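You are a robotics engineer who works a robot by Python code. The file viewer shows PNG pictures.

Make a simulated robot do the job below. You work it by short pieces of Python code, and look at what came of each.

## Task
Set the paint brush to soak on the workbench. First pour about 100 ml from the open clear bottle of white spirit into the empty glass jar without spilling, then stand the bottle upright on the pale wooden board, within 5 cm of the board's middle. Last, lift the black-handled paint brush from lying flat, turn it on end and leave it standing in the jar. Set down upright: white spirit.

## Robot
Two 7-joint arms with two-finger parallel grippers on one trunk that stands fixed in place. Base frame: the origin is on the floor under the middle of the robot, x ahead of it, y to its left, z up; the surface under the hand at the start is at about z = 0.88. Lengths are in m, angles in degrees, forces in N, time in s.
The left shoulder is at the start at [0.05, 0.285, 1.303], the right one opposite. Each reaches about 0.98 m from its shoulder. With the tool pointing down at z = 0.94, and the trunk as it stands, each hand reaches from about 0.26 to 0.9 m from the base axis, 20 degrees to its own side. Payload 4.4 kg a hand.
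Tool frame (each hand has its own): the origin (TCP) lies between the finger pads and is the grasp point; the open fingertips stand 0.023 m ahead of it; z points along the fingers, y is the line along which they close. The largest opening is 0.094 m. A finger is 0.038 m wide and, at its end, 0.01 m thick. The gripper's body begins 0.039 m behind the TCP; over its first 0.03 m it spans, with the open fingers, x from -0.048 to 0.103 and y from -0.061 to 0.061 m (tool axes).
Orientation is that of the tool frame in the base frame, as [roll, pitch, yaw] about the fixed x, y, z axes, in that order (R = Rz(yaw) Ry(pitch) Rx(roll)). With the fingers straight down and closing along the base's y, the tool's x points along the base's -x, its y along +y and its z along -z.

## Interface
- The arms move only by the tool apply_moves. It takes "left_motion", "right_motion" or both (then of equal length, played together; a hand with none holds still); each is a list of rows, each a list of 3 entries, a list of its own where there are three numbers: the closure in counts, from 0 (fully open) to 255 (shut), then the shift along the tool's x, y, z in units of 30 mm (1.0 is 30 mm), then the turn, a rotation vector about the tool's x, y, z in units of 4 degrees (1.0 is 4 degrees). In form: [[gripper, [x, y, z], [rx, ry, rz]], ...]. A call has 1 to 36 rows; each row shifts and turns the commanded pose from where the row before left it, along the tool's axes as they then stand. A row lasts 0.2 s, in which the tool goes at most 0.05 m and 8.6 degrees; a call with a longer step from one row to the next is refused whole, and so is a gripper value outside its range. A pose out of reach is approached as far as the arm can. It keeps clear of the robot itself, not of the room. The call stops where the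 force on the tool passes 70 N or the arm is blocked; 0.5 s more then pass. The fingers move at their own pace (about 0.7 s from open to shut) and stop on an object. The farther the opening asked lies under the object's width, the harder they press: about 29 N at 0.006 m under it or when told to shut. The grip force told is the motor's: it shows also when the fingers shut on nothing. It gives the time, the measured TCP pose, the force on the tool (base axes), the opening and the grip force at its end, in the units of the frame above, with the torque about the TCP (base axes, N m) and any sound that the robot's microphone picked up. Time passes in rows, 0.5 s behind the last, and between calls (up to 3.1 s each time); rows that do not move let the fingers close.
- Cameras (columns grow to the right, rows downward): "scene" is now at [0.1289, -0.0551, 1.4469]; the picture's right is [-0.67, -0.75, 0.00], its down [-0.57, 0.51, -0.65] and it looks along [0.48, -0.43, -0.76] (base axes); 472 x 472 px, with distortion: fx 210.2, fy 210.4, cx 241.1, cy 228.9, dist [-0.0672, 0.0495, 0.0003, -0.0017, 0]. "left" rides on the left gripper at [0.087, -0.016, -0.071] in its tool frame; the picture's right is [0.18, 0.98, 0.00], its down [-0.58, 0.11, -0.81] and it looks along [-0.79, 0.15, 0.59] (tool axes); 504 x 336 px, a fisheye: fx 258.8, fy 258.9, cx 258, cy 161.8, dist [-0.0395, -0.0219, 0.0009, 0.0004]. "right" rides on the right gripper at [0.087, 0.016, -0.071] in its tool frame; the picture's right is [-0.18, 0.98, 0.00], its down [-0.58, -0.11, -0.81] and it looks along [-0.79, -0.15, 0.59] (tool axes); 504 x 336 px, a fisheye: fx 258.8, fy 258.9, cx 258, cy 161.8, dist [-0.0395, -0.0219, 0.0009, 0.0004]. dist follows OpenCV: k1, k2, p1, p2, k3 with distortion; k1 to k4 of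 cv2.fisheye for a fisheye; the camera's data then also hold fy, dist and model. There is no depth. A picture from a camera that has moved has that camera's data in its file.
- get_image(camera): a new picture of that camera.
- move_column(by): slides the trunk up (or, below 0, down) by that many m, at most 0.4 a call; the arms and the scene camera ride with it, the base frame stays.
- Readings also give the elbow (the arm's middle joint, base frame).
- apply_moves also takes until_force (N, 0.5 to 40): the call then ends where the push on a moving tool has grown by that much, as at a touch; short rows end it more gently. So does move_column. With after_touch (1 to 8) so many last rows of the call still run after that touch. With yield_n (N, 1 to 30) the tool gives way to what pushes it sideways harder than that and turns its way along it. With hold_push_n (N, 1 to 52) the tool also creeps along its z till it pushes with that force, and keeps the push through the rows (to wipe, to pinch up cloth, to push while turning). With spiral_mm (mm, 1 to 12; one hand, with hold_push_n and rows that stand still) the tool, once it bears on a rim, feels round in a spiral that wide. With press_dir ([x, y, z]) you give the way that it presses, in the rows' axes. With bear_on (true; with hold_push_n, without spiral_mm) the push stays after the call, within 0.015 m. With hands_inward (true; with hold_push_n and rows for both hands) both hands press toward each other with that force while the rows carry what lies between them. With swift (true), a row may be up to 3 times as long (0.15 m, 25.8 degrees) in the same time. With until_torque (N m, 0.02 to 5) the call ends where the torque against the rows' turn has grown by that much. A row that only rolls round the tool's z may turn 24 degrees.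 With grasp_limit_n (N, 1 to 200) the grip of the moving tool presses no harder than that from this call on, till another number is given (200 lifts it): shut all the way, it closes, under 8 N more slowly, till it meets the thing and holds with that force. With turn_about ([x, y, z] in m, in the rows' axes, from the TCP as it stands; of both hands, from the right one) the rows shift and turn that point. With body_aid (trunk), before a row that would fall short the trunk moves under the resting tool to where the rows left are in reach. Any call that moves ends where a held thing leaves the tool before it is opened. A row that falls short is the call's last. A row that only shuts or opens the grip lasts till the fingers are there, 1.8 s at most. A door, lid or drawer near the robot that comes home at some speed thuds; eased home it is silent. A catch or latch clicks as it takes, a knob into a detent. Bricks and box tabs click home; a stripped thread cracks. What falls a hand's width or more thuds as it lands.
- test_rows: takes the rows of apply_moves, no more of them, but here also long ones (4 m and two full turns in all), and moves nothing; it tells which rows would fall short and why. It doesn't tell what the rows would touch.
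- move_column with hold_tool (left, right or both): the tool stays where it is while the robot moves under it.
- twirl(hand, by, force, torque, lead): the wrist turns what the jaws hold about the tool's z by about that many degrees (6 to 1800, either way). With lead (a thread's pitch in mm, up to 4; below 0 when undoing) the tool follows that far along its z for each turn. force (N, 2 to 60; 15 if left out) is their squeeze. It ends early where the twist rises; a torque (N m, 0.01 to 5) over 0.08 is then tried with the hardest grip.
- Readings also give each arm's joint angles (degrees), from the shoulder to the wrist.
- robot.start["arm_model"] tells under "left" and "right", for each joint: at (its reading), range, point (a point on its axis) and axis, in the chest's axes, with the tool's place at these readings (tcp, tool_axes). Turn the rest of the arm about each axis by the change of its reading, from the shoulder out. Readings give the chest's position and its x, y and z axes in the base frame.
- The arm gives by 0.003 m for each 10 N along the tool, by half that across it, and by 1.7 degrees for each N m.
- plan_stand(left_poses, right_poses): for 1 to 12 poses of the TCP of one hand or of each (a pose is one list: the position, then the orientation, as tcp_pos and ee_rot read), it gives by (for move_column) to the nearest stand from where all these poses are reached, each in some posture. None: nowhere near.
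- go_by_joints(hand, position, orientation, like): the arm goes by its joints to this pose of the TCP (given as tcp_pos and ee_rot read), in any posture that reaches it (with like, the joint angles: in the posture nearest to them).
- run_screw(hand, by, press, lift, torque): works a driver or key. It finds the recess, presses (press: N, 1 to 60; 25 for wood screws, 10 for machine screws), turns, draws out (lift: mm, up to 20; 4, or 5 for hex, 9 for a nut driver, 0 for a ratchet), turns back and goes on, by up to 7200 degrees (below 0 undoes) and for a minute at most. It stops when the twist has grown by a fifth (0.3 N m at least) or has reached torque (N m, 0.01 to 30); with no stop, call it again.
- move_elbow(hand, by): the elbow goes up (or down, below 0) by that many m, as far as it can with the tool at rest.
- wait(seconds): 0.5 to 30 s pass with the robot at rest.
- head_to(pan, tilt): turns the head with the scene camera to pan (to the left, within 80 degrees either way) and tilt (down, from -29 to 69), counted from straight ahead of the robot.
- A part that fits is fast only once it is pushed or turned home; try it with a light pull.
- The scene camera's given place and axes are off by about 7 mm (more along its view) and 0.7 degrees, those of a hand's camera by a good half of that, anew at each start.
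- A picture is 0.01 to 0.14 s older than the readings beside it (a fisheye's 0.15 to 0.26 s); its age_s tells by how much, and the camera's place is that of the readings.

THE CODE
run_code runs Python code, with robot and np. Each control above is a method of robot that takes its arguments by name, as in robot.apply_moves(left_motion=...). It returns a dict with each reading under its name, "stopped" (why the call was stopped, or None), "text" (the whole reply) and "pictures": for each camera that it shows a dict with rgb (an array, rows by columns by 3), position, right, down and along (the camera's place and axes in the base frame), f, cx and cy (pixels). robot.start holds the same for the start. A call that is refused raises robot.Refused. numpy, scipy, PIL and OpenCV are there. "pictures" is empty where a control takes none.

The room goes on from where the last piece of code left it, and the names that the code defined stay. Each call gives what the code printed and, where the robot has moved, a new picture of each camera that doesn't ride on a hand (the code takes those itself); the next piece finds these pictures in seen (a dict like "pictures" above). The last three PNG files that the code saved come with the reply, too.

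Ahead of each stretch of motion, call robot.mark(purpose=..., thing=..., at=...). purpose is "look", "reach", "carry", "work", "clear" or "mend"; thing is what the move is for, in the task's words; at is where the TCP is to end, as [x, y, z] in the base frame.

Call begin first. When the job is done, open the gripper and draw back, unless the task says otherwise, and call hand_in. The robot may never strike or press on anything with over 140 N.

Request:
begin()

```text
The code runs in /workdir/runs/start0.
time_s: 0.0
left_tcp_pos: [0.583, -0.0312, 1.254]
left_ee_rot: [-180.0, 0.1, -180.0]
left_contact_force: [-0.5, 0.0, -0.2]
left_torque: [0.01, 0.01, 0.02]
left_grip_width: 0.0944
left_grasp_force: 0.0
left_joint angles: [90.3, 10.0, -74.8, 85.5, -90.9, 105.3, -104.5]
left_elbow: [0.4676, 0.3388, 1.3109]
right_tcp_pos: [0.4078, -0.4862, 1.2549]
right_ee_rot: [180.0, -0.1, -180.0]
right_contact_force: [-0.2, 0.1, 0.8]
right_torque: [0.01, -0.03, -0.01]
right_grip_width: 0.094
right_grasp_force: 0.0
right_joint angles: [0.1, 100.0, 12.2, 123.2, -74.9, 94.6, -145.1]
right_elbow: [0.0691, -0.6965, 1.3808]
trunk travel left (down, up): [-0.382, 0.181]
chest position: [-0.0007, -0.0001, 1.3022]
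chest axes: [[1.0, 0.0, 0.0], [0.0, 1.0, 0.0], [0.0, 0.0, 1.0]]
head pan, tilt: [-41.8, 49.7]
at 0 s; pictures: scene
```

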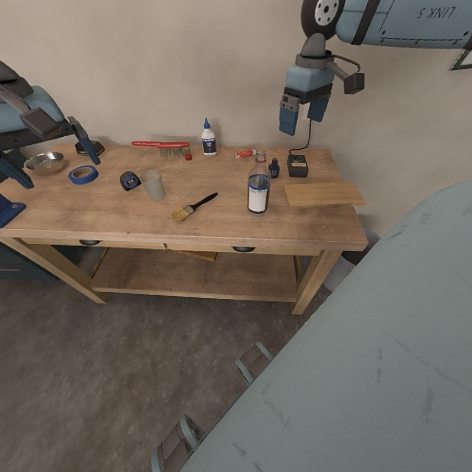

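```python
import cv2, json
from PIL import Image
print(robot.start.keys())
print(robot.start['arm_model'])
def save(p,name,scale=2,crop=None):
    im=p['rgb']
    if crop: im=im[crop[1]:crop[3],crop[0]:crop[2]]
    im=cv2.resize(np.ascontiguousarray(im),None,fx=scale,fy=scale,interpolation=cv2.INTER_CUBIC)
    Image.fromarray(im).save(name)
S0=robot.get_image(camera='scene')['pictures']['scene']
L0=robot.get_image(camera='left')['pictures']['left']
R0=robot.get_image(camera='right')['pictures']['right']
for p in (S0,L0,R0): print({k:v for k,v in p.items() if k!='rgb'})
save(S0,'s.png',4,(90,90,390,280)); save(L0,'l.png',2); save(R0,'r.png',2)
```

```text
dict_keys(['stopped', 'text', 'time_s', 'left_tcp_pos', 'left_ee_rot', 'left_contact_force', 'left_torque', 'left_grip_width', 'left_grasp_force', 'left_joint angles', 'left_elbow', 'right_tcp_pos', 'right_ee_rot', 'right_contact_force', 'right_torque', 'right_grip_width', 'right_grasp_force', 'right_joint angles', 'right_elbow', 'trunk travel left (down, up)', 'chest position', 'chest axes', 'head pan, tilt', 'pictures', 'arm_model'])
{'left': {'at': [90.35, 9.95, -74.77, 85.47, -90.86, 105.29, -104.49], 'range': [[-66.0, 170.0], [-23.0, 147.0], [-147.0, 147.0], [2.0, 144.0], [-164.0, 164.0], [-115.0, 115.0], [-172.0, 172.0]], 'point': [[0.05, 0.2094, 0.0], [0.05, 0.285, 0.0], [0.1741, 0.3068, 0.0008], [0.467, 0.3386, 0.0078], [0.5174, 0.224, 0.0412], [0.5834, -0.0299, 0.1129], [0.5833, -0.0299, 0.0579]], 'axis': [[0.0, -1.0, 0.0], [-0.0061, 0.0, 1.0], [-0.9849, -0.1729, -0.006], [0.0513, -0.2588, -0.9646], [-0.2426, 0.9337, -0.2634], [0.9679, 0.2513, -0.0004], [0.0005, -0.0002, 1.0]], 'slides': [False, False, False, False, False, False, False], 'tcp': [0.5833, -0.0299, -0.0491], 'tool_axes': [[-1.0, -0.0012, 0.0005],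 [-0.0012, 1.0, 0.0002], [-0.0005, 0.0002, -1.0]]}, 'right': {'at': [0.07, 99.98, 12.2, 123.22, -74.9, 94.59, -145.09], 'range': [[-66.0, 170.0], [-23.0, 147.0], [-147.0, 147.0], [2.0, 144.0], [-164.0, 164.0], [-115.0, 115.0], [-172.0, 172.0]], 'point': [[0.05, -0.2094, 0.0], [0.05, -0.285, 0.0], [0.05, -0.4091, 0.0218], [0.0695, -0.6979, 0.077], [0.1848, -0.641, 0.0924], [0.4072, -0.4859, 0.1142], [0.4072, -0.4859, 0.0592]], 'axis': [[0.0, -1.0, 0.0], [-1.0, 0.0, -0.0012], [-0.0002, -0.9849, 0.1734], [-0.2125, 0.1694, 0.9624], [0.8176, 0.5702, 0.0801], [-0.5721, 0.8202, 0.0], [0.0, 0.0, -1.0]], 'slides': [False, False, False, False, False, False, False], 'tcp': [0.4072, -0.4859, -0.0478], 'tool_axes': [[-1.0, 0.0003, 0.0], [0.0003, 1.0, 0.0], [0.0, 0.0, -1.0]]}}
{'position': array([ 0.1289, -0.0551,  1.4469]), 'right': array([-0.6669, -0.7451,  0.    ]), 'down': array([-0.5686,  0.509 , -0.6462]), 'along': array([ 0.4815, -0.431 , -0.7632]), 'f': 210.2, 'cx': 241.1, 'cy': 228.9, 'fy': 210.4, 'dist': array([-0.0672,  0.0495,  0.0003, -0.0017,  0.    ]), 'model': 'radial', 'age_s': 0.042}
{'position': array([ 0.4974, -0.0464,  1.3246]), 'right': array([-1.865e-01,  9.825e-01,  4.000e-04]), 'down': array([0.5808, 0.1099, 0.8066]), 'along': array([ 0.7924,  0.1507, -0.5911]), 'f': 258.8, 'cx': 258.0, 'cy': 161.8, 'fy': 258.9, 'dist': array([-0.0395, -0.0219,  0.0009,  0.0004]), 'model': 'fisheye', 'age_s': 0.236}
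{'position': array([ 0.3208, -0.4702,  1.3264]), 'right': array([ 1.838e-01,  9.830e-01, -1.000e-04]), 'down': array([ 0.5817, -0.1087,  0.8061]), 'along': array([ 0.7924, -0.1483, -0.5917]), 'f': 258.8, 'cx': 258.0, 'cy': 161.8, 'fy': 258.9, 'dist': array([-0.0395, -0.0219,  0.0009,  0.0004]), 'model': 'fisheye', 'age_s': 0.222}
at 0 s; pictures: s.png, l.png, r.png
```

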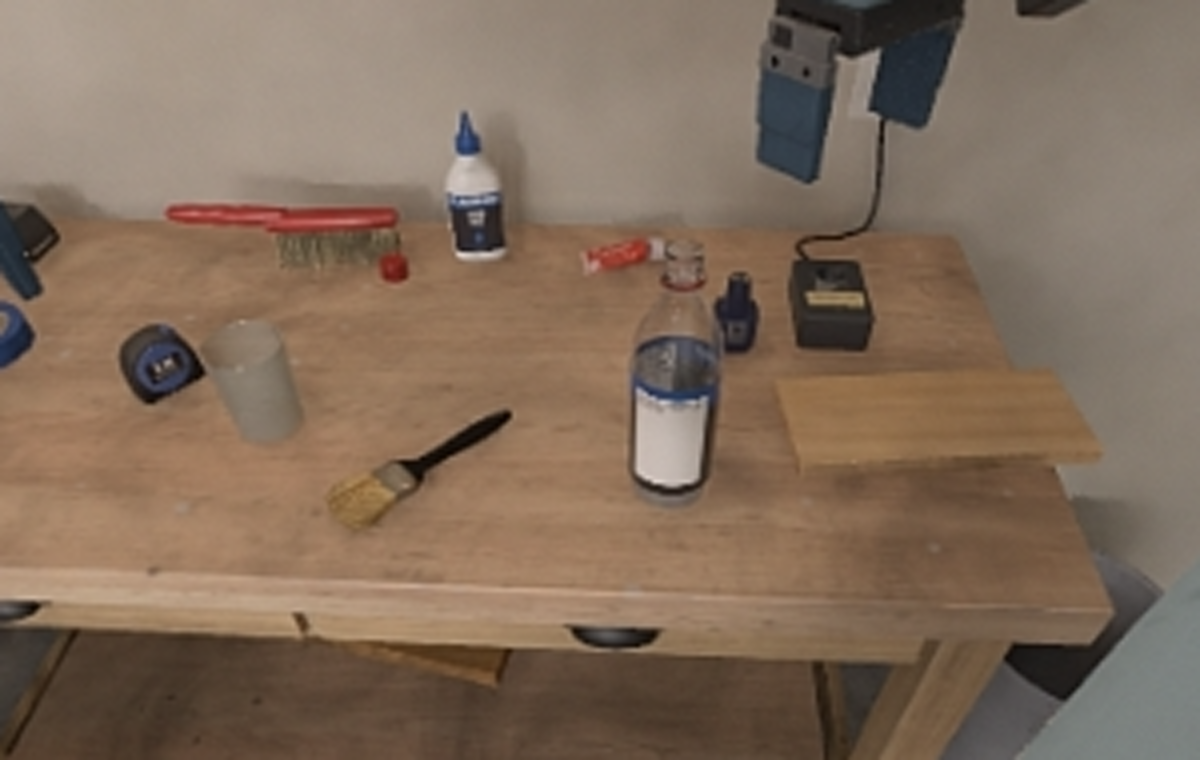

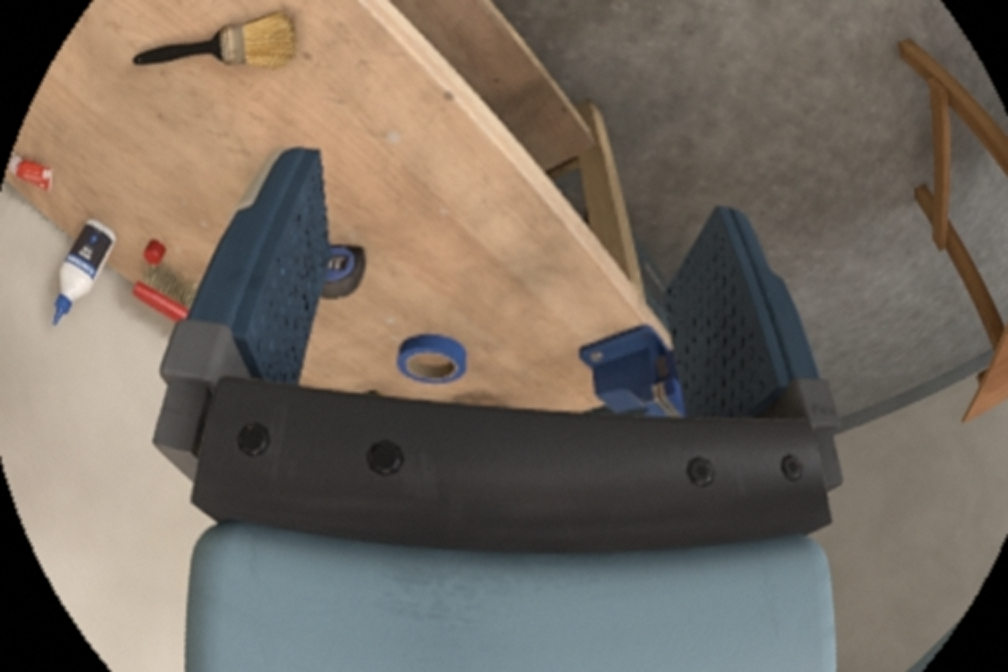

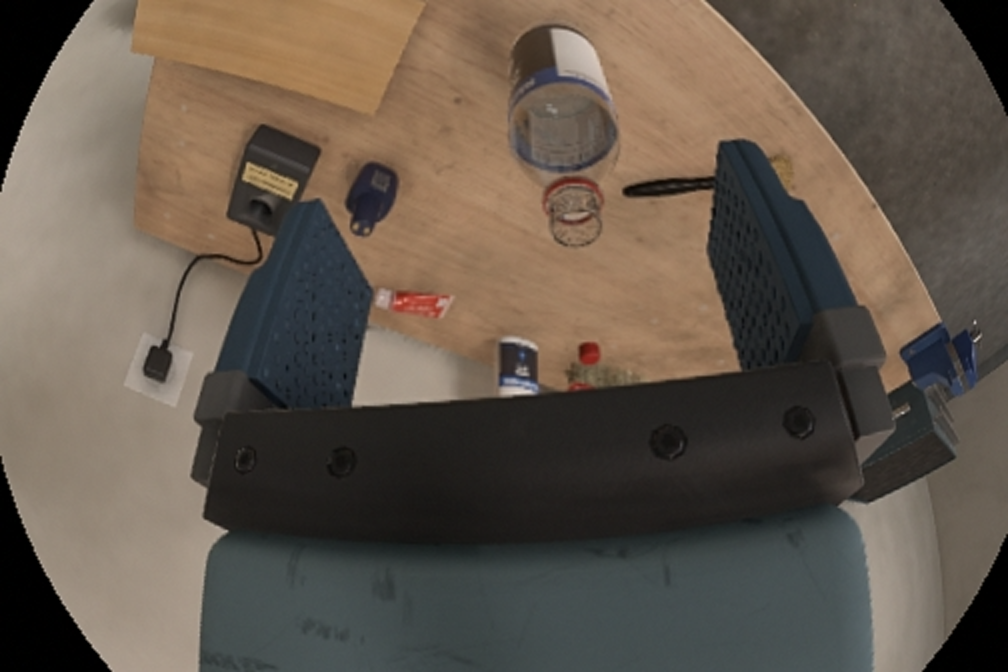

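```python
from scipy.spatial.transform import Rotation as Rot
np.set_printoptions(precision=4,suppress=True,linewidth=160)
def Kof(p): return np.array([[p['f'],0,p['cx']],[0,p['fy'],p['cy']],[0,0,1.]])
def Rc(p): return np.array([p['right'],p['down'],p['along']]).T
def ray(p,u,v):
    pt=np.array([[[u,v]]],float)
    if p['model']=='fisheye': n=cv2.fisheye.undistortPoints(pt,Kof(p),np.array(p['dist'],float))[0,0]
    else: n=cv2.undistortPointsIter(pt,Kof(p),np.array(p['dist'],float),None,None,(3,100,1e-9))[0,0]
    d=Rc(p)@np.array([n[0],n[1],1]); return d/np.linalg.norm(d)
def onz(p,u,v,z):
    d=ray(p,u,v); o=np.array(p['position']); return o+d*(z-o[2])/d[2]
def proj(p,P):
    P=np.atleast_2d(np.array(P,float)); c=(P-np.array(p['position']))@Rc(p)
    if p['model']=='fisheye':
        r=np.hypot(c[:,0],c[:,1]); th=np.arctan2(r,c[:,2]); k=p['dist']
        td=th*(1+k[0]*th**2+k[1]*th**4+k[2]*th**6+k[3]*th**8)
        return np.stack([p['f']*td*c[:,0]/(r+1e-12)+p['cx'],p['fy']*td*c[:,1]/(r+1e-12)+p['cy']],1)
    return cv2.projectPoints(c,np.zeros(3),np.zeros(3),Kof(p),np.array(p['dist'],float))[0][:,0]
def tri(*obs):
    A=np.zeros((3,3));b=np.zeros(3)
    for p,u,v in obs:
        d=ray(p,u,v);M=np.eye(3)-np.outer(d,d);A+=M;b+=M@np.array(p['position'])
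    X=np.linalg.solve(A,b)
    return X,[np.round(proj(p,X)[0]-[u,v],1) for p,u,v in obs]
def zoom(p,name,crop,scale=8,pts=None,grid=10,gain=1.0):
    im=p['rgb'][crop[1]:crop[3],crop[0]:crop[2]]
    im=cv2.resize(np.ascontiguousarray(im),None,fx=scale,fy=scale,interpolation=cv2.INTER_CUBIC)
    im=np.clip(im*gain,0,255).astype(np.uint8)
    f=lambda u,v:(int(round((u-crop[0]+.5)*scale-.5)),int(round((v-crop[1]+.5)*scale-.5)))
    if grid:
        for u in range((crop[0]//grid+1)*grid,crop[2],grid):
            x=f(u,0)[0]; cv2.line(im,(x,0),(x,8),(255,255,0),1); cv2.putText(im,str(u),(x-12,20),0,.4,(255,255,0),1)
            for v in range((crop[1]//grid+1)*grid,crop[3],grid): cv2.circle(im,f(u,v),1,(0,255,255),-1)
        for v in range((crop[1]//grid+1)*grid,crop[3],grid):
            y=f(0,v)[1]; cv2.line(im,(0,y),(8,y),(255,255,0),1); cv2.putText(im,str(v),(10,y+4),0,.4,(255,255,0),1)
    if pts is not None:
        for u,v in proj(p,pts):
            if abs(u)<2000 and abs(v)<2000: cv2.circle(im,f(u,v),1,(0,255,0),-1)
    if name: Image.fromarray(im).save(name)
    return im
zoom(S0,'a.png',(225,135,300,225),10)
zoom(S0,'b.png',(130,160,230,230),10)
zoom(R0,'c.png',(230,0,370,140),7)
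```

```text
at 0 s; pictures: a.png, b.png, c.png
```

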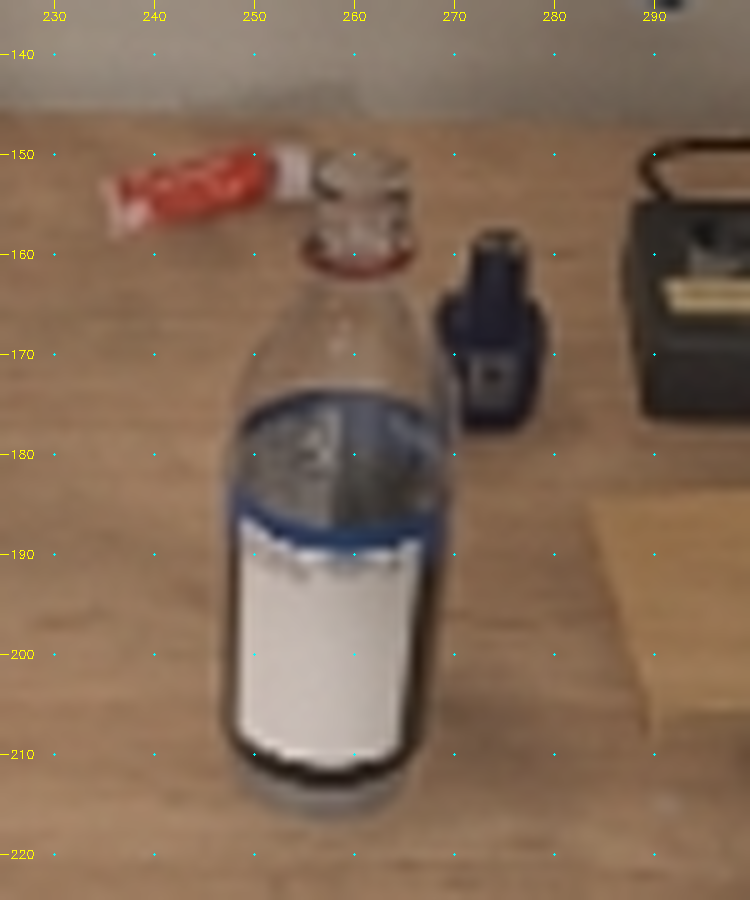

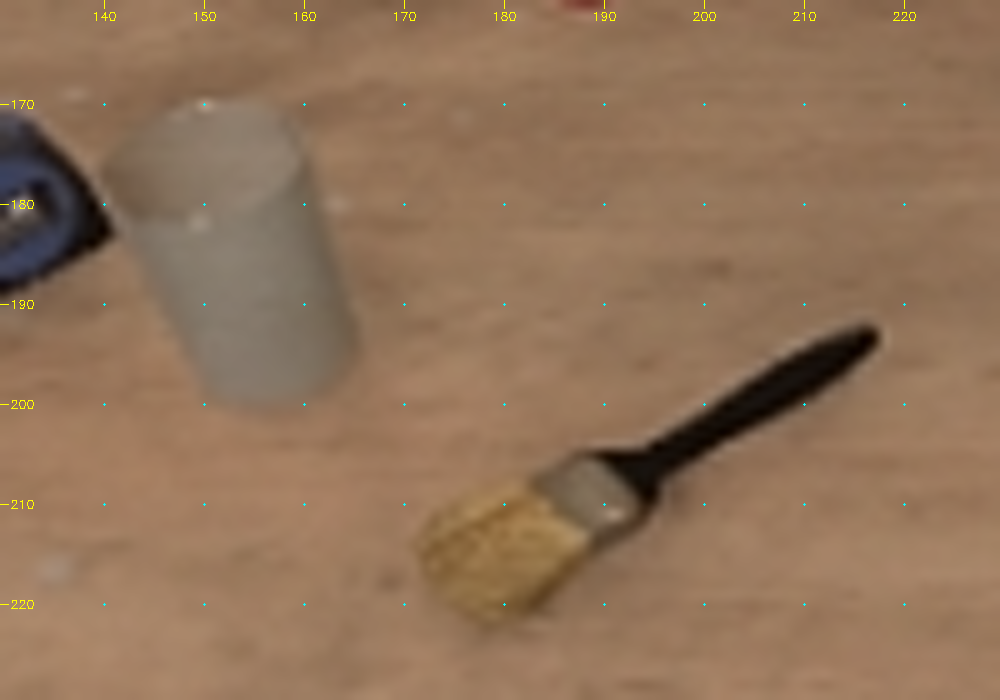

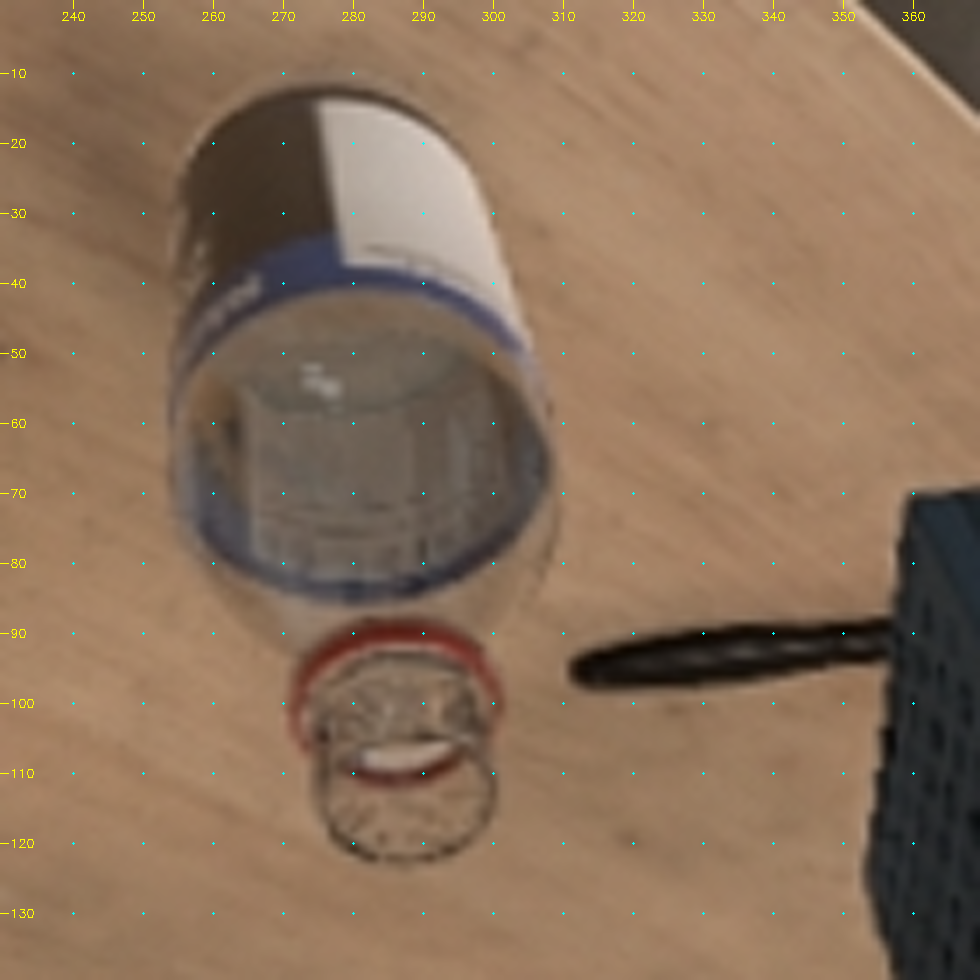

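```python
print('mouth',tri((S0,260.6,152.2),(R0,287.4,112)))
print('ring',tri((S0,260.4,159.3),(R0,286.3,100)))
print('label top',tri((S0,258.5,180.5),(R0,281,63)))
print('brush tip',tri((S0,217.3,192.8),(R0,311,95.2),(L0,66.7,30.5)))
print('red cap',tri((S0,188.1,156.6),(R0,294,176.3),(L0,77,125.5)))
for z in (0.88,):
    print('bottle base front',onz(S0,257.4,216,z), onz(S0,257.5,209,z))
    print('jar base',onz(S0,157,194.5,z),onz(S0,155.5,201,z))
    print('brush',onz(S0,217.3,192.8,z+.008),onz(S0,175,218.5,z+.008),onz(L0,66.7,30.5,z+.008),onz(L0,147,18,z+.008))
    for c in [(284,184.5),(353.5,182),(365.5,202.5),(290,206)]: print('board',onz(S0,*c,z+.018))
    for c in [(90,231),(367.5,242),(328.5,148.5),(120,145)]: print('bench',onz(S0,*c,z))
zoom(L0,'a.png',(50,0,190,150),7)
zoom(S0,'b.png',(270,140,380,260),9)
zoom(R0,'c.png',(50,0,230,140),6)
```

```text
mouth (array([ 0.5094, -0.4735,  1.1266]), [array([0.3, 0.5]), array([0.4, 1.5])])
ring (array([ 0.5092, -0.4734,  1.1048]), [array([0., 0.]), array([0. , 0.1])])
label top (array([ 0.5099, -0.4737,  1.0258]), [array([0.2, 0.2]), array([0.3, 0.7])])
brush tip (array([ 0.6897, -0.423 ,  0.8891]), [array([-0.7,  0.3]), array([-0.8,  1.2]), array([-0.3, -1.3])])
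red cap (array([ 1.003 , -0.4841,  0.8901]), [array([-0.2,  0.5]), array([-0.2,  0.5]), array([-0.4, -0. ])])
bottle base front [ 0.4929 -0.4626  0.88  ] [ 0.5191 -0.4891  0.88  ]
jar base [ 0.8583 -0.2401  0.88  ] [ 0.8256 -0.2169  0.88  ]
brush [ 0.6903 -0.4271  0.888 ] [ 0.6797 -0.224   0.888 ] [ 0.6937 -0.4238  0.888 ] [ 0.6826 -0.2181  0.888 ]
board [ 0.5368 -0.6621  0.898 ]
board [ 0.3487 -0.9045  0.898 ]
board [ 0.2507 -0.8191  0.898 ]
board [ 0.4362 -0.579   0.898 ]
bench [0.8389 0.033  0.88  ]
bench [ 0.154 -0.659  0.88 ]
bench [ 0.5944 -1.1027  0.88  ]
bench [ 1.3802 -0.2828  0.88  ]
at 0 s; pictures: a.png, b.png, c.png
```

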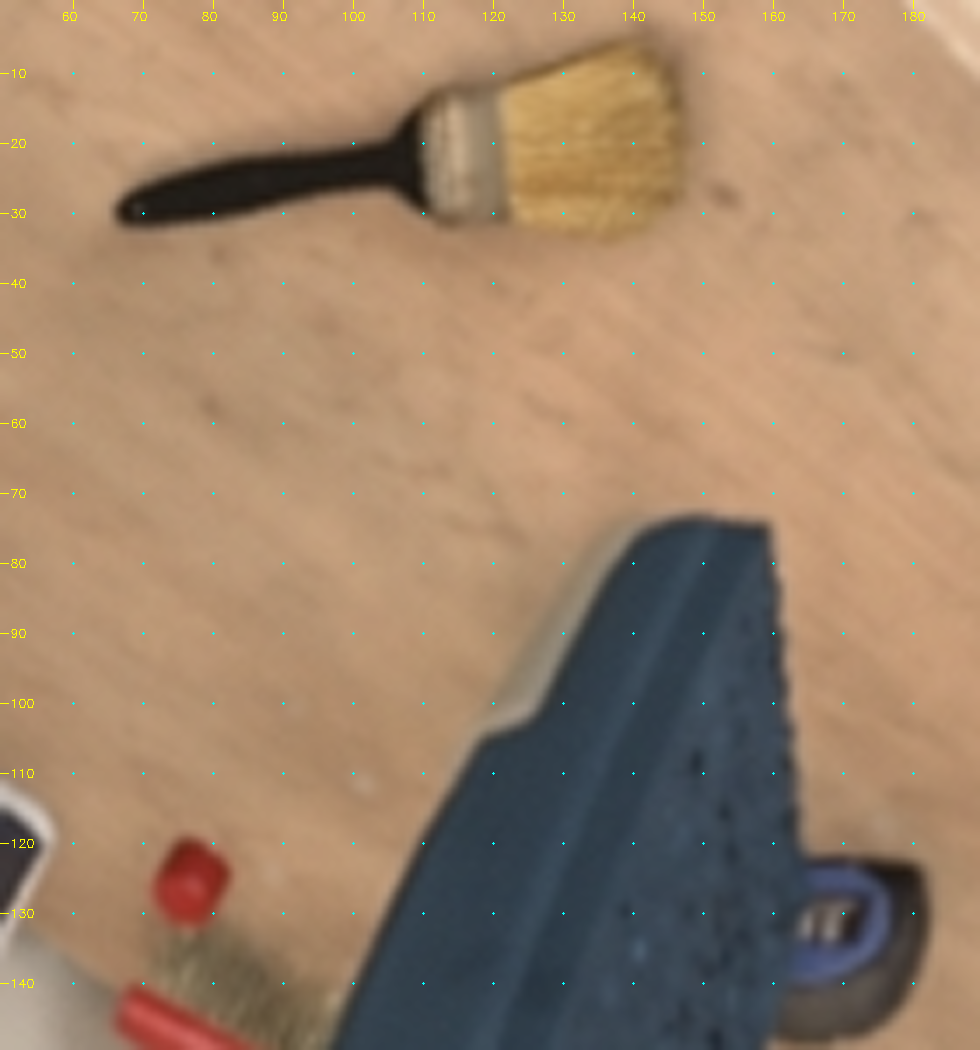

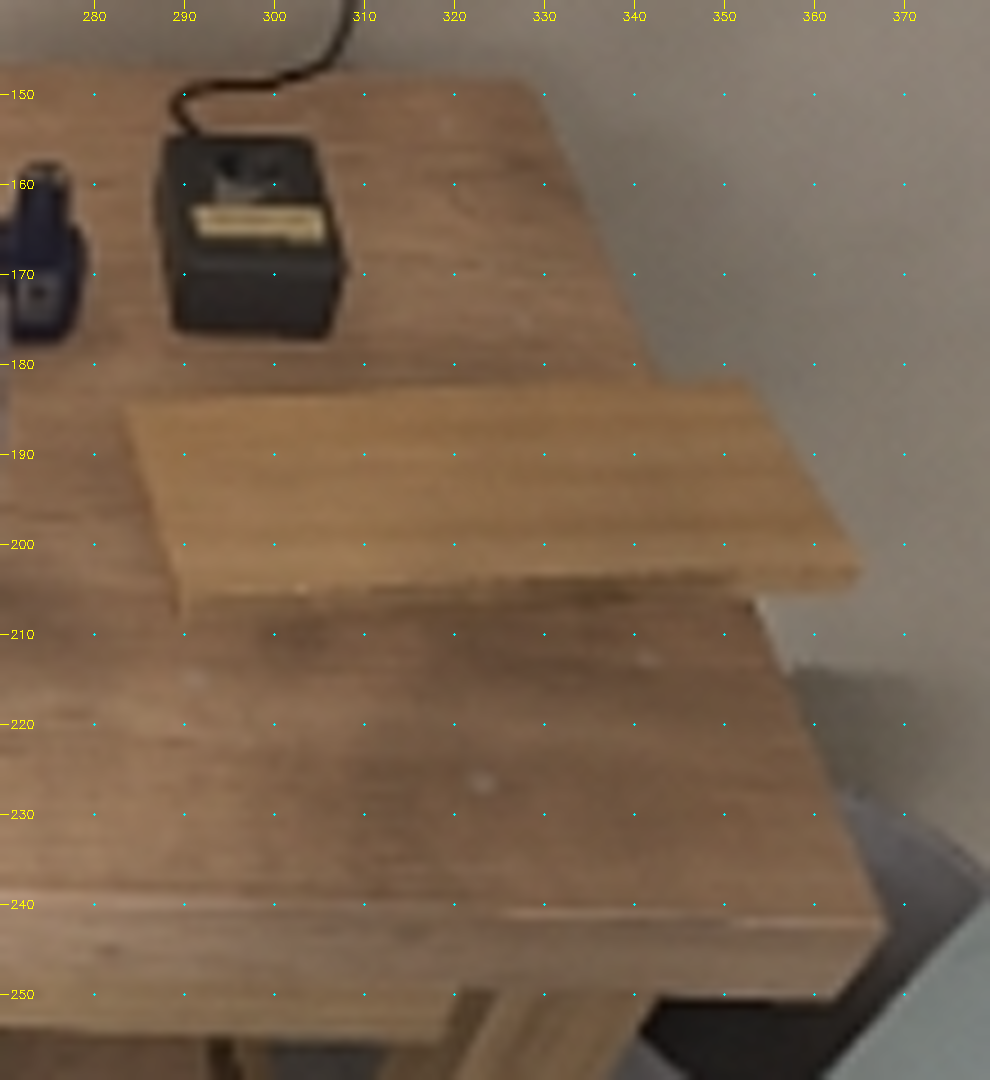

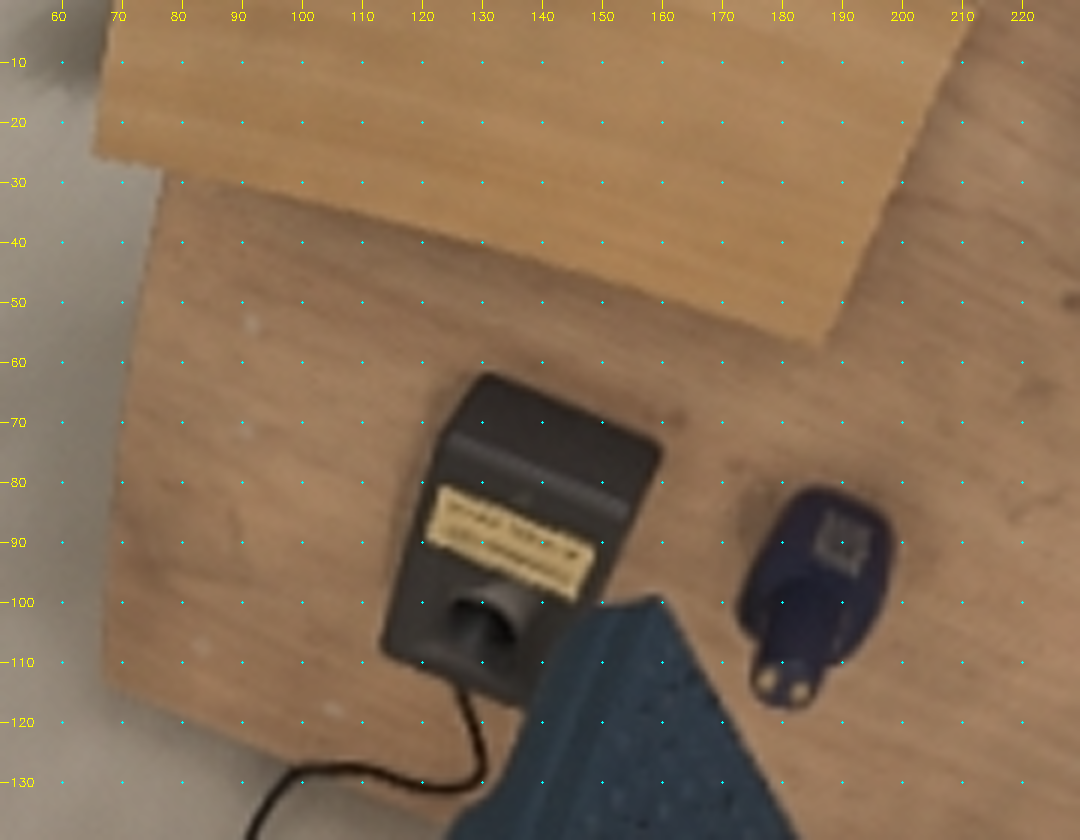

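```python
print(tri((S0,283.5,184.5),(R0,186.5,57.5)),tri((S0,352.5,182),(R0,65,25.7)),tri((S0,328.5,148.5),(R0,66,114)))
def circ(c,r,z,n=60):
    a=np.linspace(0,2*np.pi,n,endpoint=False); return np.stack([c[0]+r*np.cos(a),c[1]+r*np.sin(a),np.full(n,z)],1)
from scipy.optimize import least_squares
def fitcirc(obs,x0,fixz=None):
    def res(x):
        z=fixz if fixz is not None else x[3]
        out=[]
        for p,pts in obs:
            c=proj(p,circ(x[:2],x[2],z,1440))
            for q in pts:
                d=np.linalg.norm(c-q,axis=1); out.append(d.min())
        return np.array(out)
    r=least_squares(res,x0,x_scale=0.001,diff_step=None); return r.x,np.sqrt(np.mean(r.fun**2))
lab=fitcirc([(R0,[(255.5,62),(281,41),(308,65),(281,85.5),(262,48),(301,50),(300,79),(262,79)]),(S0,[(248,180),(259,173.4),(269.3,180.5),(258.5,187.3)])],[.51,-.474,.035,1.025]);print(lab)
mo=fitcirc([(R0,[(274.3,112),(300.6,112),(287,123),(278,119.7),(297,119.7)]),(S0,[(255.8,152),(265.4,152.4),(260.5,149.6),(260.5,155)])],[.51,-.474,.014,1.125]);print(mo)
jr=[(140,177),(143,172.3),(150,169.4),(156,170),(159.8,174.5),(157,179),(150,181.8),(144,181.3)]
for z in (0.96,0.97,0.98,0.99,1.0,1.01): print(z,fitcirc([(S0,jr)],[.85,-.24,.04],z))
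jb=[(149.5,197.5),(152,200),(156,201),(161,199.5),(164.5,196),(165.4,193.5)]
for z in (0.875,0.88): print(z,fitcirc([(S0,jb)],[.85,-.24,.04],z))
B=np.array([.5095,-.4736])
pts=np.vstack([circ(B,.0365,.878),circ(B,.0365,1.025),circ(B,.0135,1.126)])
zoom(S0,'a.png',(225,135,300,225),10,pts);zoom(R0,'c.png',(230,0,370,140),7,pts)
```

```text
(array([ 0.5282, -0.6443,  0.9127]), [array([-0.2, -0.1]), array([-0.3, -0.3])]) (array([ 0.3474, -0.8709,  0.9148]), [array([-1.1,  0.1]), array([-1.5, -0.4])]) (array([ 0.5648, -1.0349,  0.9165]), [array([-0.1, -0. ]), array([-0.2, -0.1])])
(array([ 0.51  , -0.4737,  0.0359,  1.0278]), np.float64(0.5011698896276275))
(array([ 0.5097, -0.4737,  0.014 ,  1.1265]), np.float64(0.3188364900587104))
0.96 (array([ 0.8798, -0.2471,  0.0396]), np.float64(0.326795461106655))
0.97 (array([ 0.8643, -0.2431,  0.0388]), np.float64(0.32678393395015976))
0.98 (array([ 0.8489, -0.2392,  0.0379]), np.float64(0.3267839339257702))
0.99 (array([ 0.8335, -0.2352,  0.0371]), np.float64(0.32678393398318906))
1.0 (array([ 0.8181, -0.2313,  0.0363]), np.float64(0.32679546060417214))
1.01 (array([ 0.8027, -0.2274,  0.0355]), np.float64(0.32679546059571146))
0.875 (array([ 0.8578, -0.2401,  0.0324]), np.float64(0.19862937199208539))
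0.88 (array([ 0.8514, -0.2385,  0.0321]), np.float64(0.19868241744983073))
at 0 s; pictures: a.png, c.png
```

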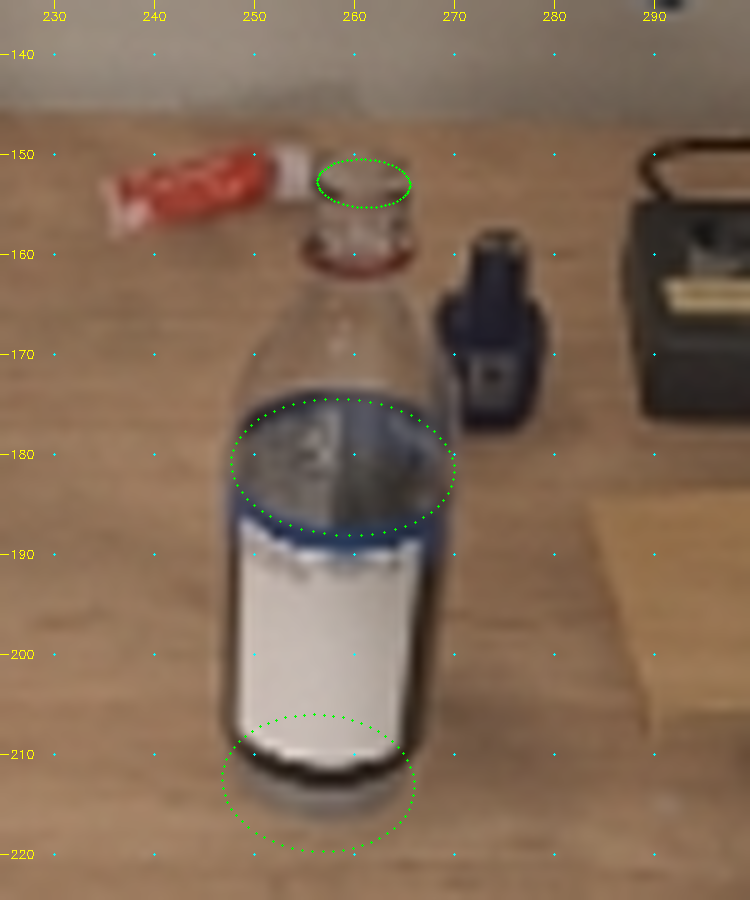

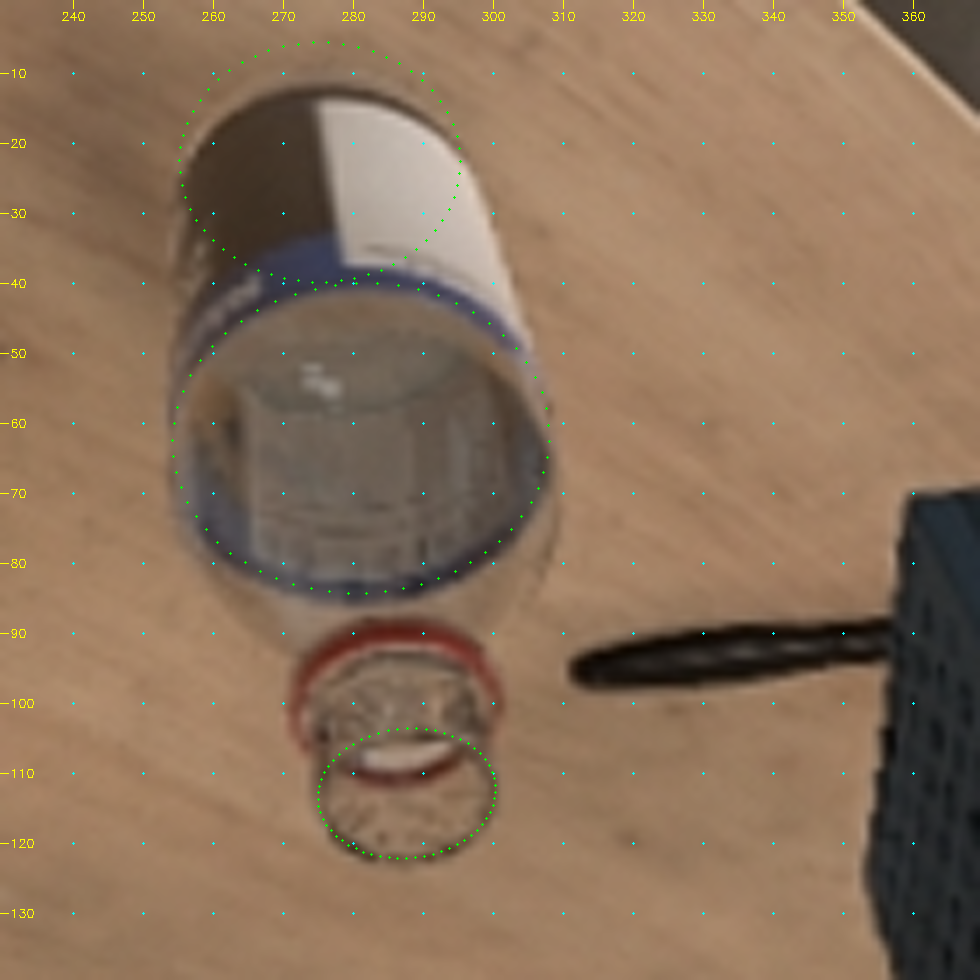

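```python
def ortho(p,z,xr=(0.1,1.25),yr=(-1.15,0.1),res=0.00125):
    xs=np.arange(xr[1],xr[0],-res);ys=np.arange(yr[1],yr[0],-res)
    X,Y=np.meshgrid(xs,ys,indexing='ij');P=np.stack([X.ravel(),Y.ravel(),np.full(X.size,z)],1)
    uv=proj(p,P).astype(np.float32).reshape(*X.shape,2)
    im=cv2.remap(np.ascontiguousarray(p['rgb']),uv[...,0],uv[...,1],cv2.INTER_CUBIC)
    for x in np.arange(np.ceil(xr[0]*10)/10,xr[1],.1):
        for y in np.arange(np.ceil(yr[0]*10)/10,yr[1],.1):
            q=(int(round((yr[1]-y)/res)),int(round((xr[1]-x)/res)));cv2.circle(im,q,2,(0,255,255),-1)
            cv2.putText(im,'%.1f,%.1f'%(x,y),(q[0]+3,q[1]),0,.3,(0,255,255),1)
    return im
for p,n in ((S0,'a'),(L0,'b'),(R0,'c')): Image.fromarray(ortho(p,.88)).save(n+'.png')
```

```text
at 0 s; pictures: a.png, b.png, c.png
```

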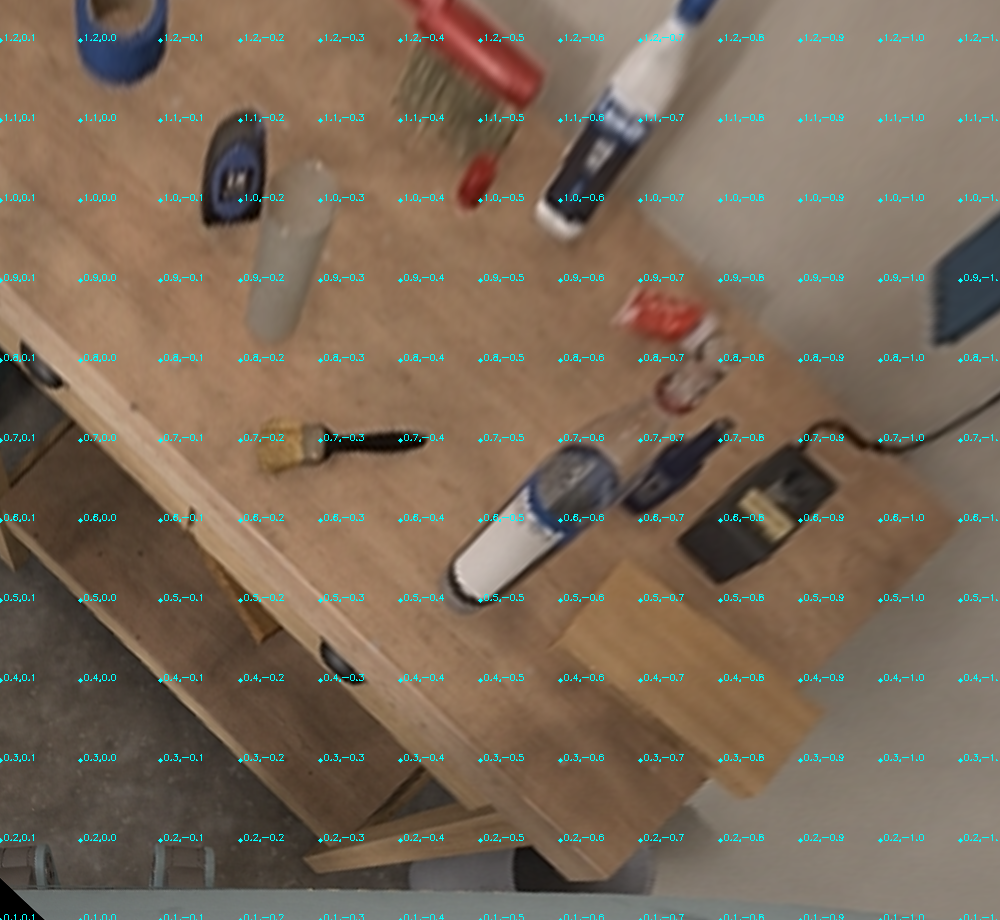

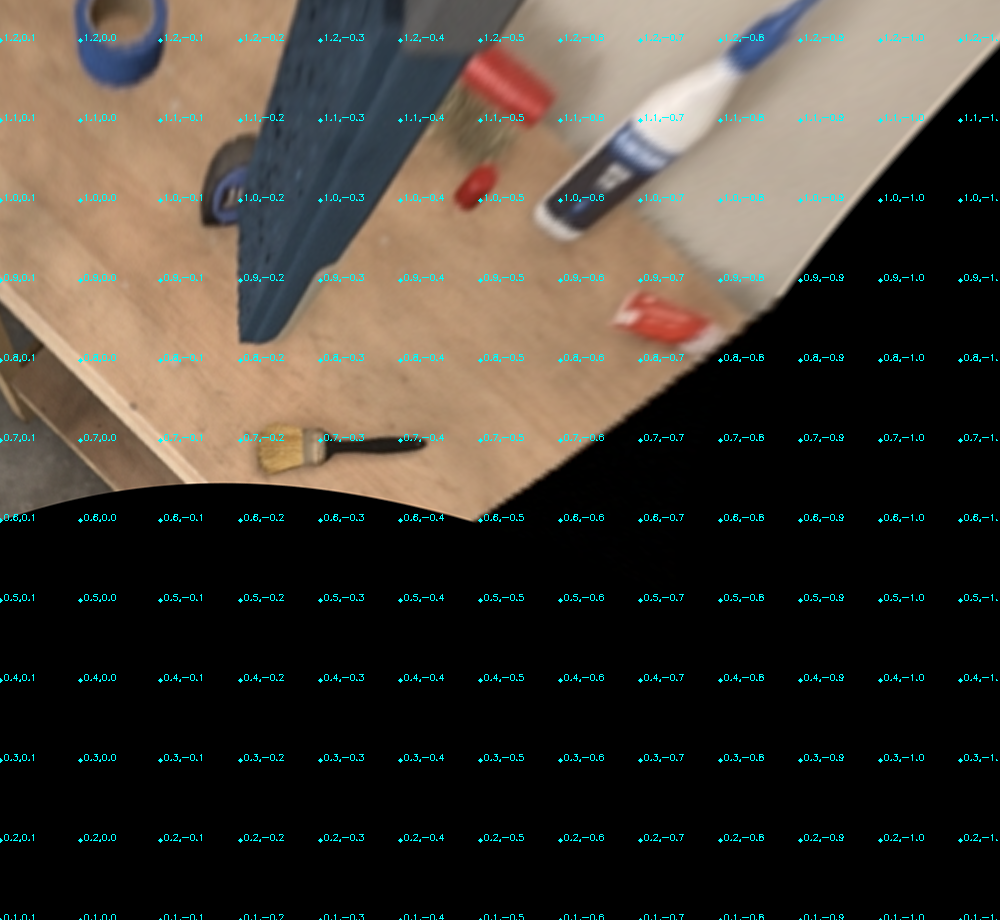

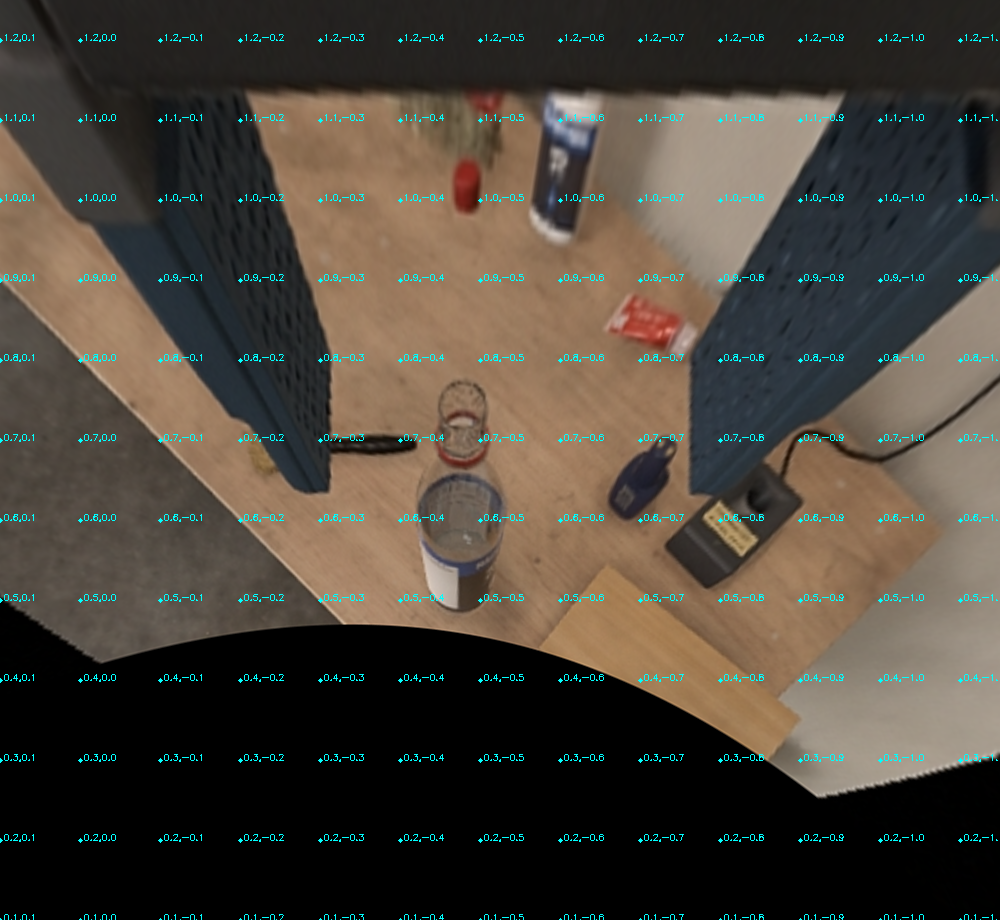

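```python
for s in (1,1,3,3):
    r=robot.wait(seconds=s); print(s,r['time_s'],r['right_contact_force'],r['right_torque'],r['left_contact_force'])
print(r['text'])
zoom(R0,'c.png',(245,0,320,130),9,grid=0,gain=1.4)
```

```text
1 1.0 [-0.4, -0.2, -0.2] [-0.01, -0.01, 0.0] [1.3, -0.1, 0.2]
1 2.0 [0.5, -0.8, -0.2] [0.02, 0.02, -0.01] [-0.2, -0.4, 0.9]
3 5.0 [0.3, 0.2, -0.5] [0.02, -0.02, -0.01] [-0.1, 1.3, -0.3]
3 8.0 [0.5, -0.2, -0.5] [-0.02, 0.0, 0.01] [0.2, -0.8, 0.7]
time_s: 8.0
left_tcp_pos: [0.583, -0.0312, 1.254]
left_ee_rot: [-180.0, 0.1, -180.0]
left_contact_force: [0.2, -0.8, 0.7]
left_mean force: [0.02, 0.13, -0.02]
left_torque: [-0.01, 0.02, -0.02]
left_grip_width: 0.0944
left_grasp_force: 0.1
left_joint angles: [90.3, 10.0, -74.8, 85.5, -90.9, 105.3, -104.5]
left_elbow: [0.4676, 0.3388, 1.3109]
right_tcp_pos: [0.4078, -0.4862, 1.2549]
right_ee_rot: [180.0, -0.1, -180.0]
right_contact_force: [0.5, -0.2, -0.5]
right_mean force: [0.09, 0.04, 0.23]
right_torque: [-0.02, 0.0, 0.01]
right_grip_width: 0.094
right_grasp_force: 0.0
right_joint angles: [0.1, 100.0, 12.2, 123.2, -74.9, 94.6, -145.1]
right_elbow: [0.0691, -0.6965, 1.3808]
trunk travel left (down, up): [-0.382, 0.181]
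chest position: [-0.0007, -0.0001, 1.3022]
chest axes: [[1.0, 0.0, 0.0], [0.0, 1.0, 0.0], [0.0, 0.0, 1.0]]
head pan, tilt: [-41.8, 49.7]
at 8 s; pictures: scene, c.png
```

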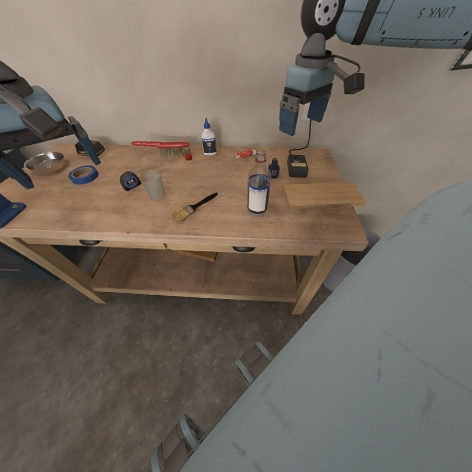

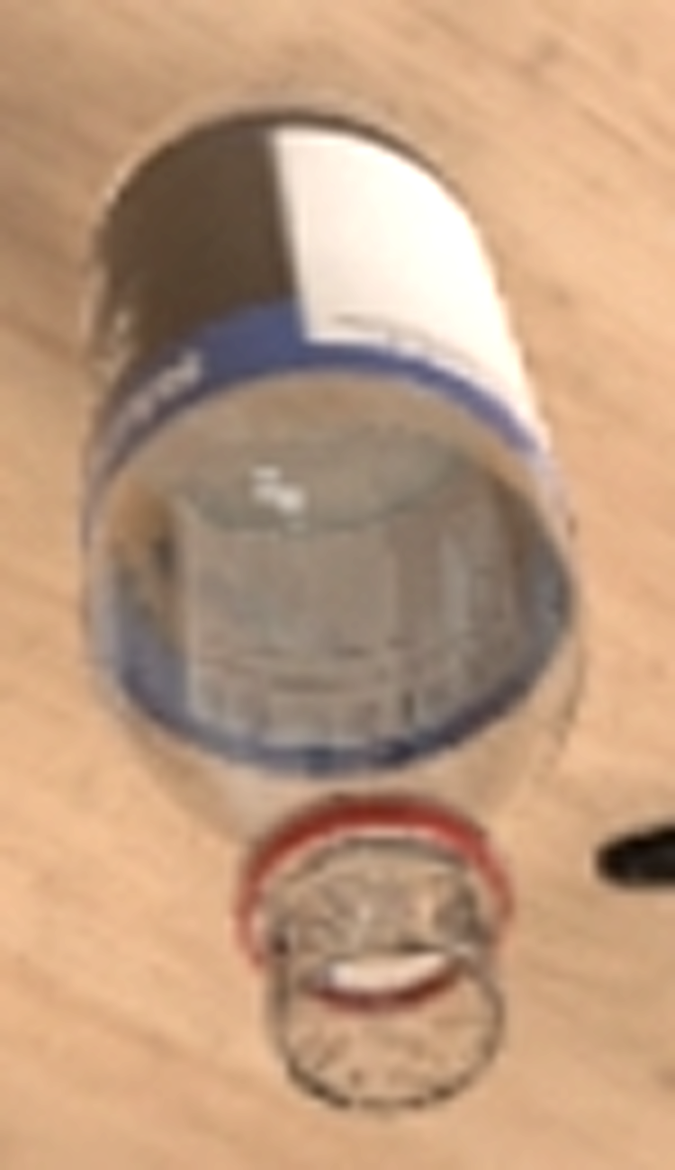

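```python
for s in (15,15):
    r=robot.wait(seconds=s); print(s,r['time_s'],r['right_mean force'],r['left_mean force'])
ST=r
AM=robot.start['arm_model']
def fk(hand,q,chest=np.array([-.0007,-.0001,1.3022]),full=False):
    m=AM[hand];R=np.eye(3);t=np.zeros(3);pts=[]
    for i in range(7):
        a=np.array(m['axis'][i]);a=a/np.linalg.norm(a);p=np.array(m['point'][i]);pts.append(R@p+t+chest)
        Ri=Rot.from_rotvec(a*np.radians(q[i]-m['at'][i])).as_matrix()
        t=t+R@(p-Ri@p);R=R@Ri
    P=R@np.array(m['tcp'])+t+chest;RR=R@np.array(m['tool_axes']).T
    return (P,RR,np.array(pts)) if full else (P,RR)
def ik(hand,P,R,q0,chest=np.array([-.0007,-.0001,1.3022]),w=1e-5):
    rg=np.array(AM[hand]['range']);q0=np.clip(np.array(q0,float),rg[:,0]+.01,rg[:,1]-.01)
    def res(q):
        p,r=fk(hand,q,chest);return np.r_[p-P,.2*Rot.from_matrix(r@R.T).as_rotvec(),w*(q-q0)]
    s=least_squares(res,q0,bounds=(rg[:,0],rg[:,1]));return s.x,np.linalg.norm(s.fun[:6])
def side(yaw,pitch=0,roll=0):
    # fingers along yaw, pitched down, camera on top; roll about horizontal approach direction
    R0_=np.array([[0,0,1],[0,-1,0],[1,0,0.]]).T
    return Rot.from_euler('z',yaw,degrees=True).as_matrix()@Rot.from_euler('x',roll,degrees=True).as_matrix()@Rot.from_euler('y',pitch,degrees=True).as_matrix()@R0_
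def eul(R): return Rot.from_matrix(R).as_euler('xyz',degrees=True)
def mat(e): return Rot.from_euler('xyz',e,degrees=True).as_matrix()
qr=ST['right_joint angles']
for name,P,R in [('grasp',[.513,-.478,.97],side(0)),('grasp-20',[.513,-.478,.97],side(-20)),('graspp',[.513,-.478,.97],side(-10,20)),('pour0',[.85,-.38,1.03],side(0)),('pour',[.85,-.40,1.03],side(0,0,-95)),('board',[.393,-.741,.99],side(-40))]:
    for q0 in (qr,[30,30,0,90,0,0,0]):
        q,e=ik('right',np.array(P),R,q0);print(name,np.round(q),round(e,4),fk('right',q,full=True)[2][3])
```

```text
15 23.0 [0.11, 0.01, 0.02] [0.01, -0.03, 0.01]
15 38.0 [-0.03, 0.06, -0.07] [-0.05, 0.06, 0.01]
grasp [ -19.   34.    6.  113.  -36.   -8. -111.] 0.0 [-0.0473 -0.5194  0.9667]
grasp [-18.  56. -11. 113. -67. -28. -63.] 0.0 [-0.0068 -0.6293  1.0673]
grasp-20 [ -66.  147.    3.  122. -164.   93. -172.] 0.1295 [ 0.3798 -0.5128  1.4274]
grasp-20 [-10.  55. -21. 115. -54. -53. -78.] 0.0 [ 0.0244 -0.6232  1.0535]
graspp [ -66.  147.    4.  122. -164.   81. -172.] 0.1514 [ 0.3799 -0.5127  1.4275]
graspp [  3.  73. -38. 119. -24. -48. -81.] 0.0 [ 0.0714 -0.684   1.1712]
pour0 [  36.   23.  -22.   68.  -25.  -13. -124.] 0.0 [ 0.2936 -0.4417  0.9979]
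pour0 [ 46.  35. -51.  68. -45. -22. -80.] 0.0 [ 0.313 -0.515  1.069]
pour [  35.    2.   14.   68. -135.   18. -144.] 0.0 [ 0.3034 -0.3072  0.9679]
pour [ 34.   3.  12.  68.  44. -17.  39.] 0.0 [ 0.3019 -0.3141  0.9673]
board [ -66.  145.  -25.  112. -164.   85. -170.] 0.0735 [ 0.3657 -0.5342  1.4232]
board [-39.  44.  26. 107. -52. -35. -75.] 0.0 [-0.1216 -0.5845  1.0615]
at 38 s; pictures: scene
```

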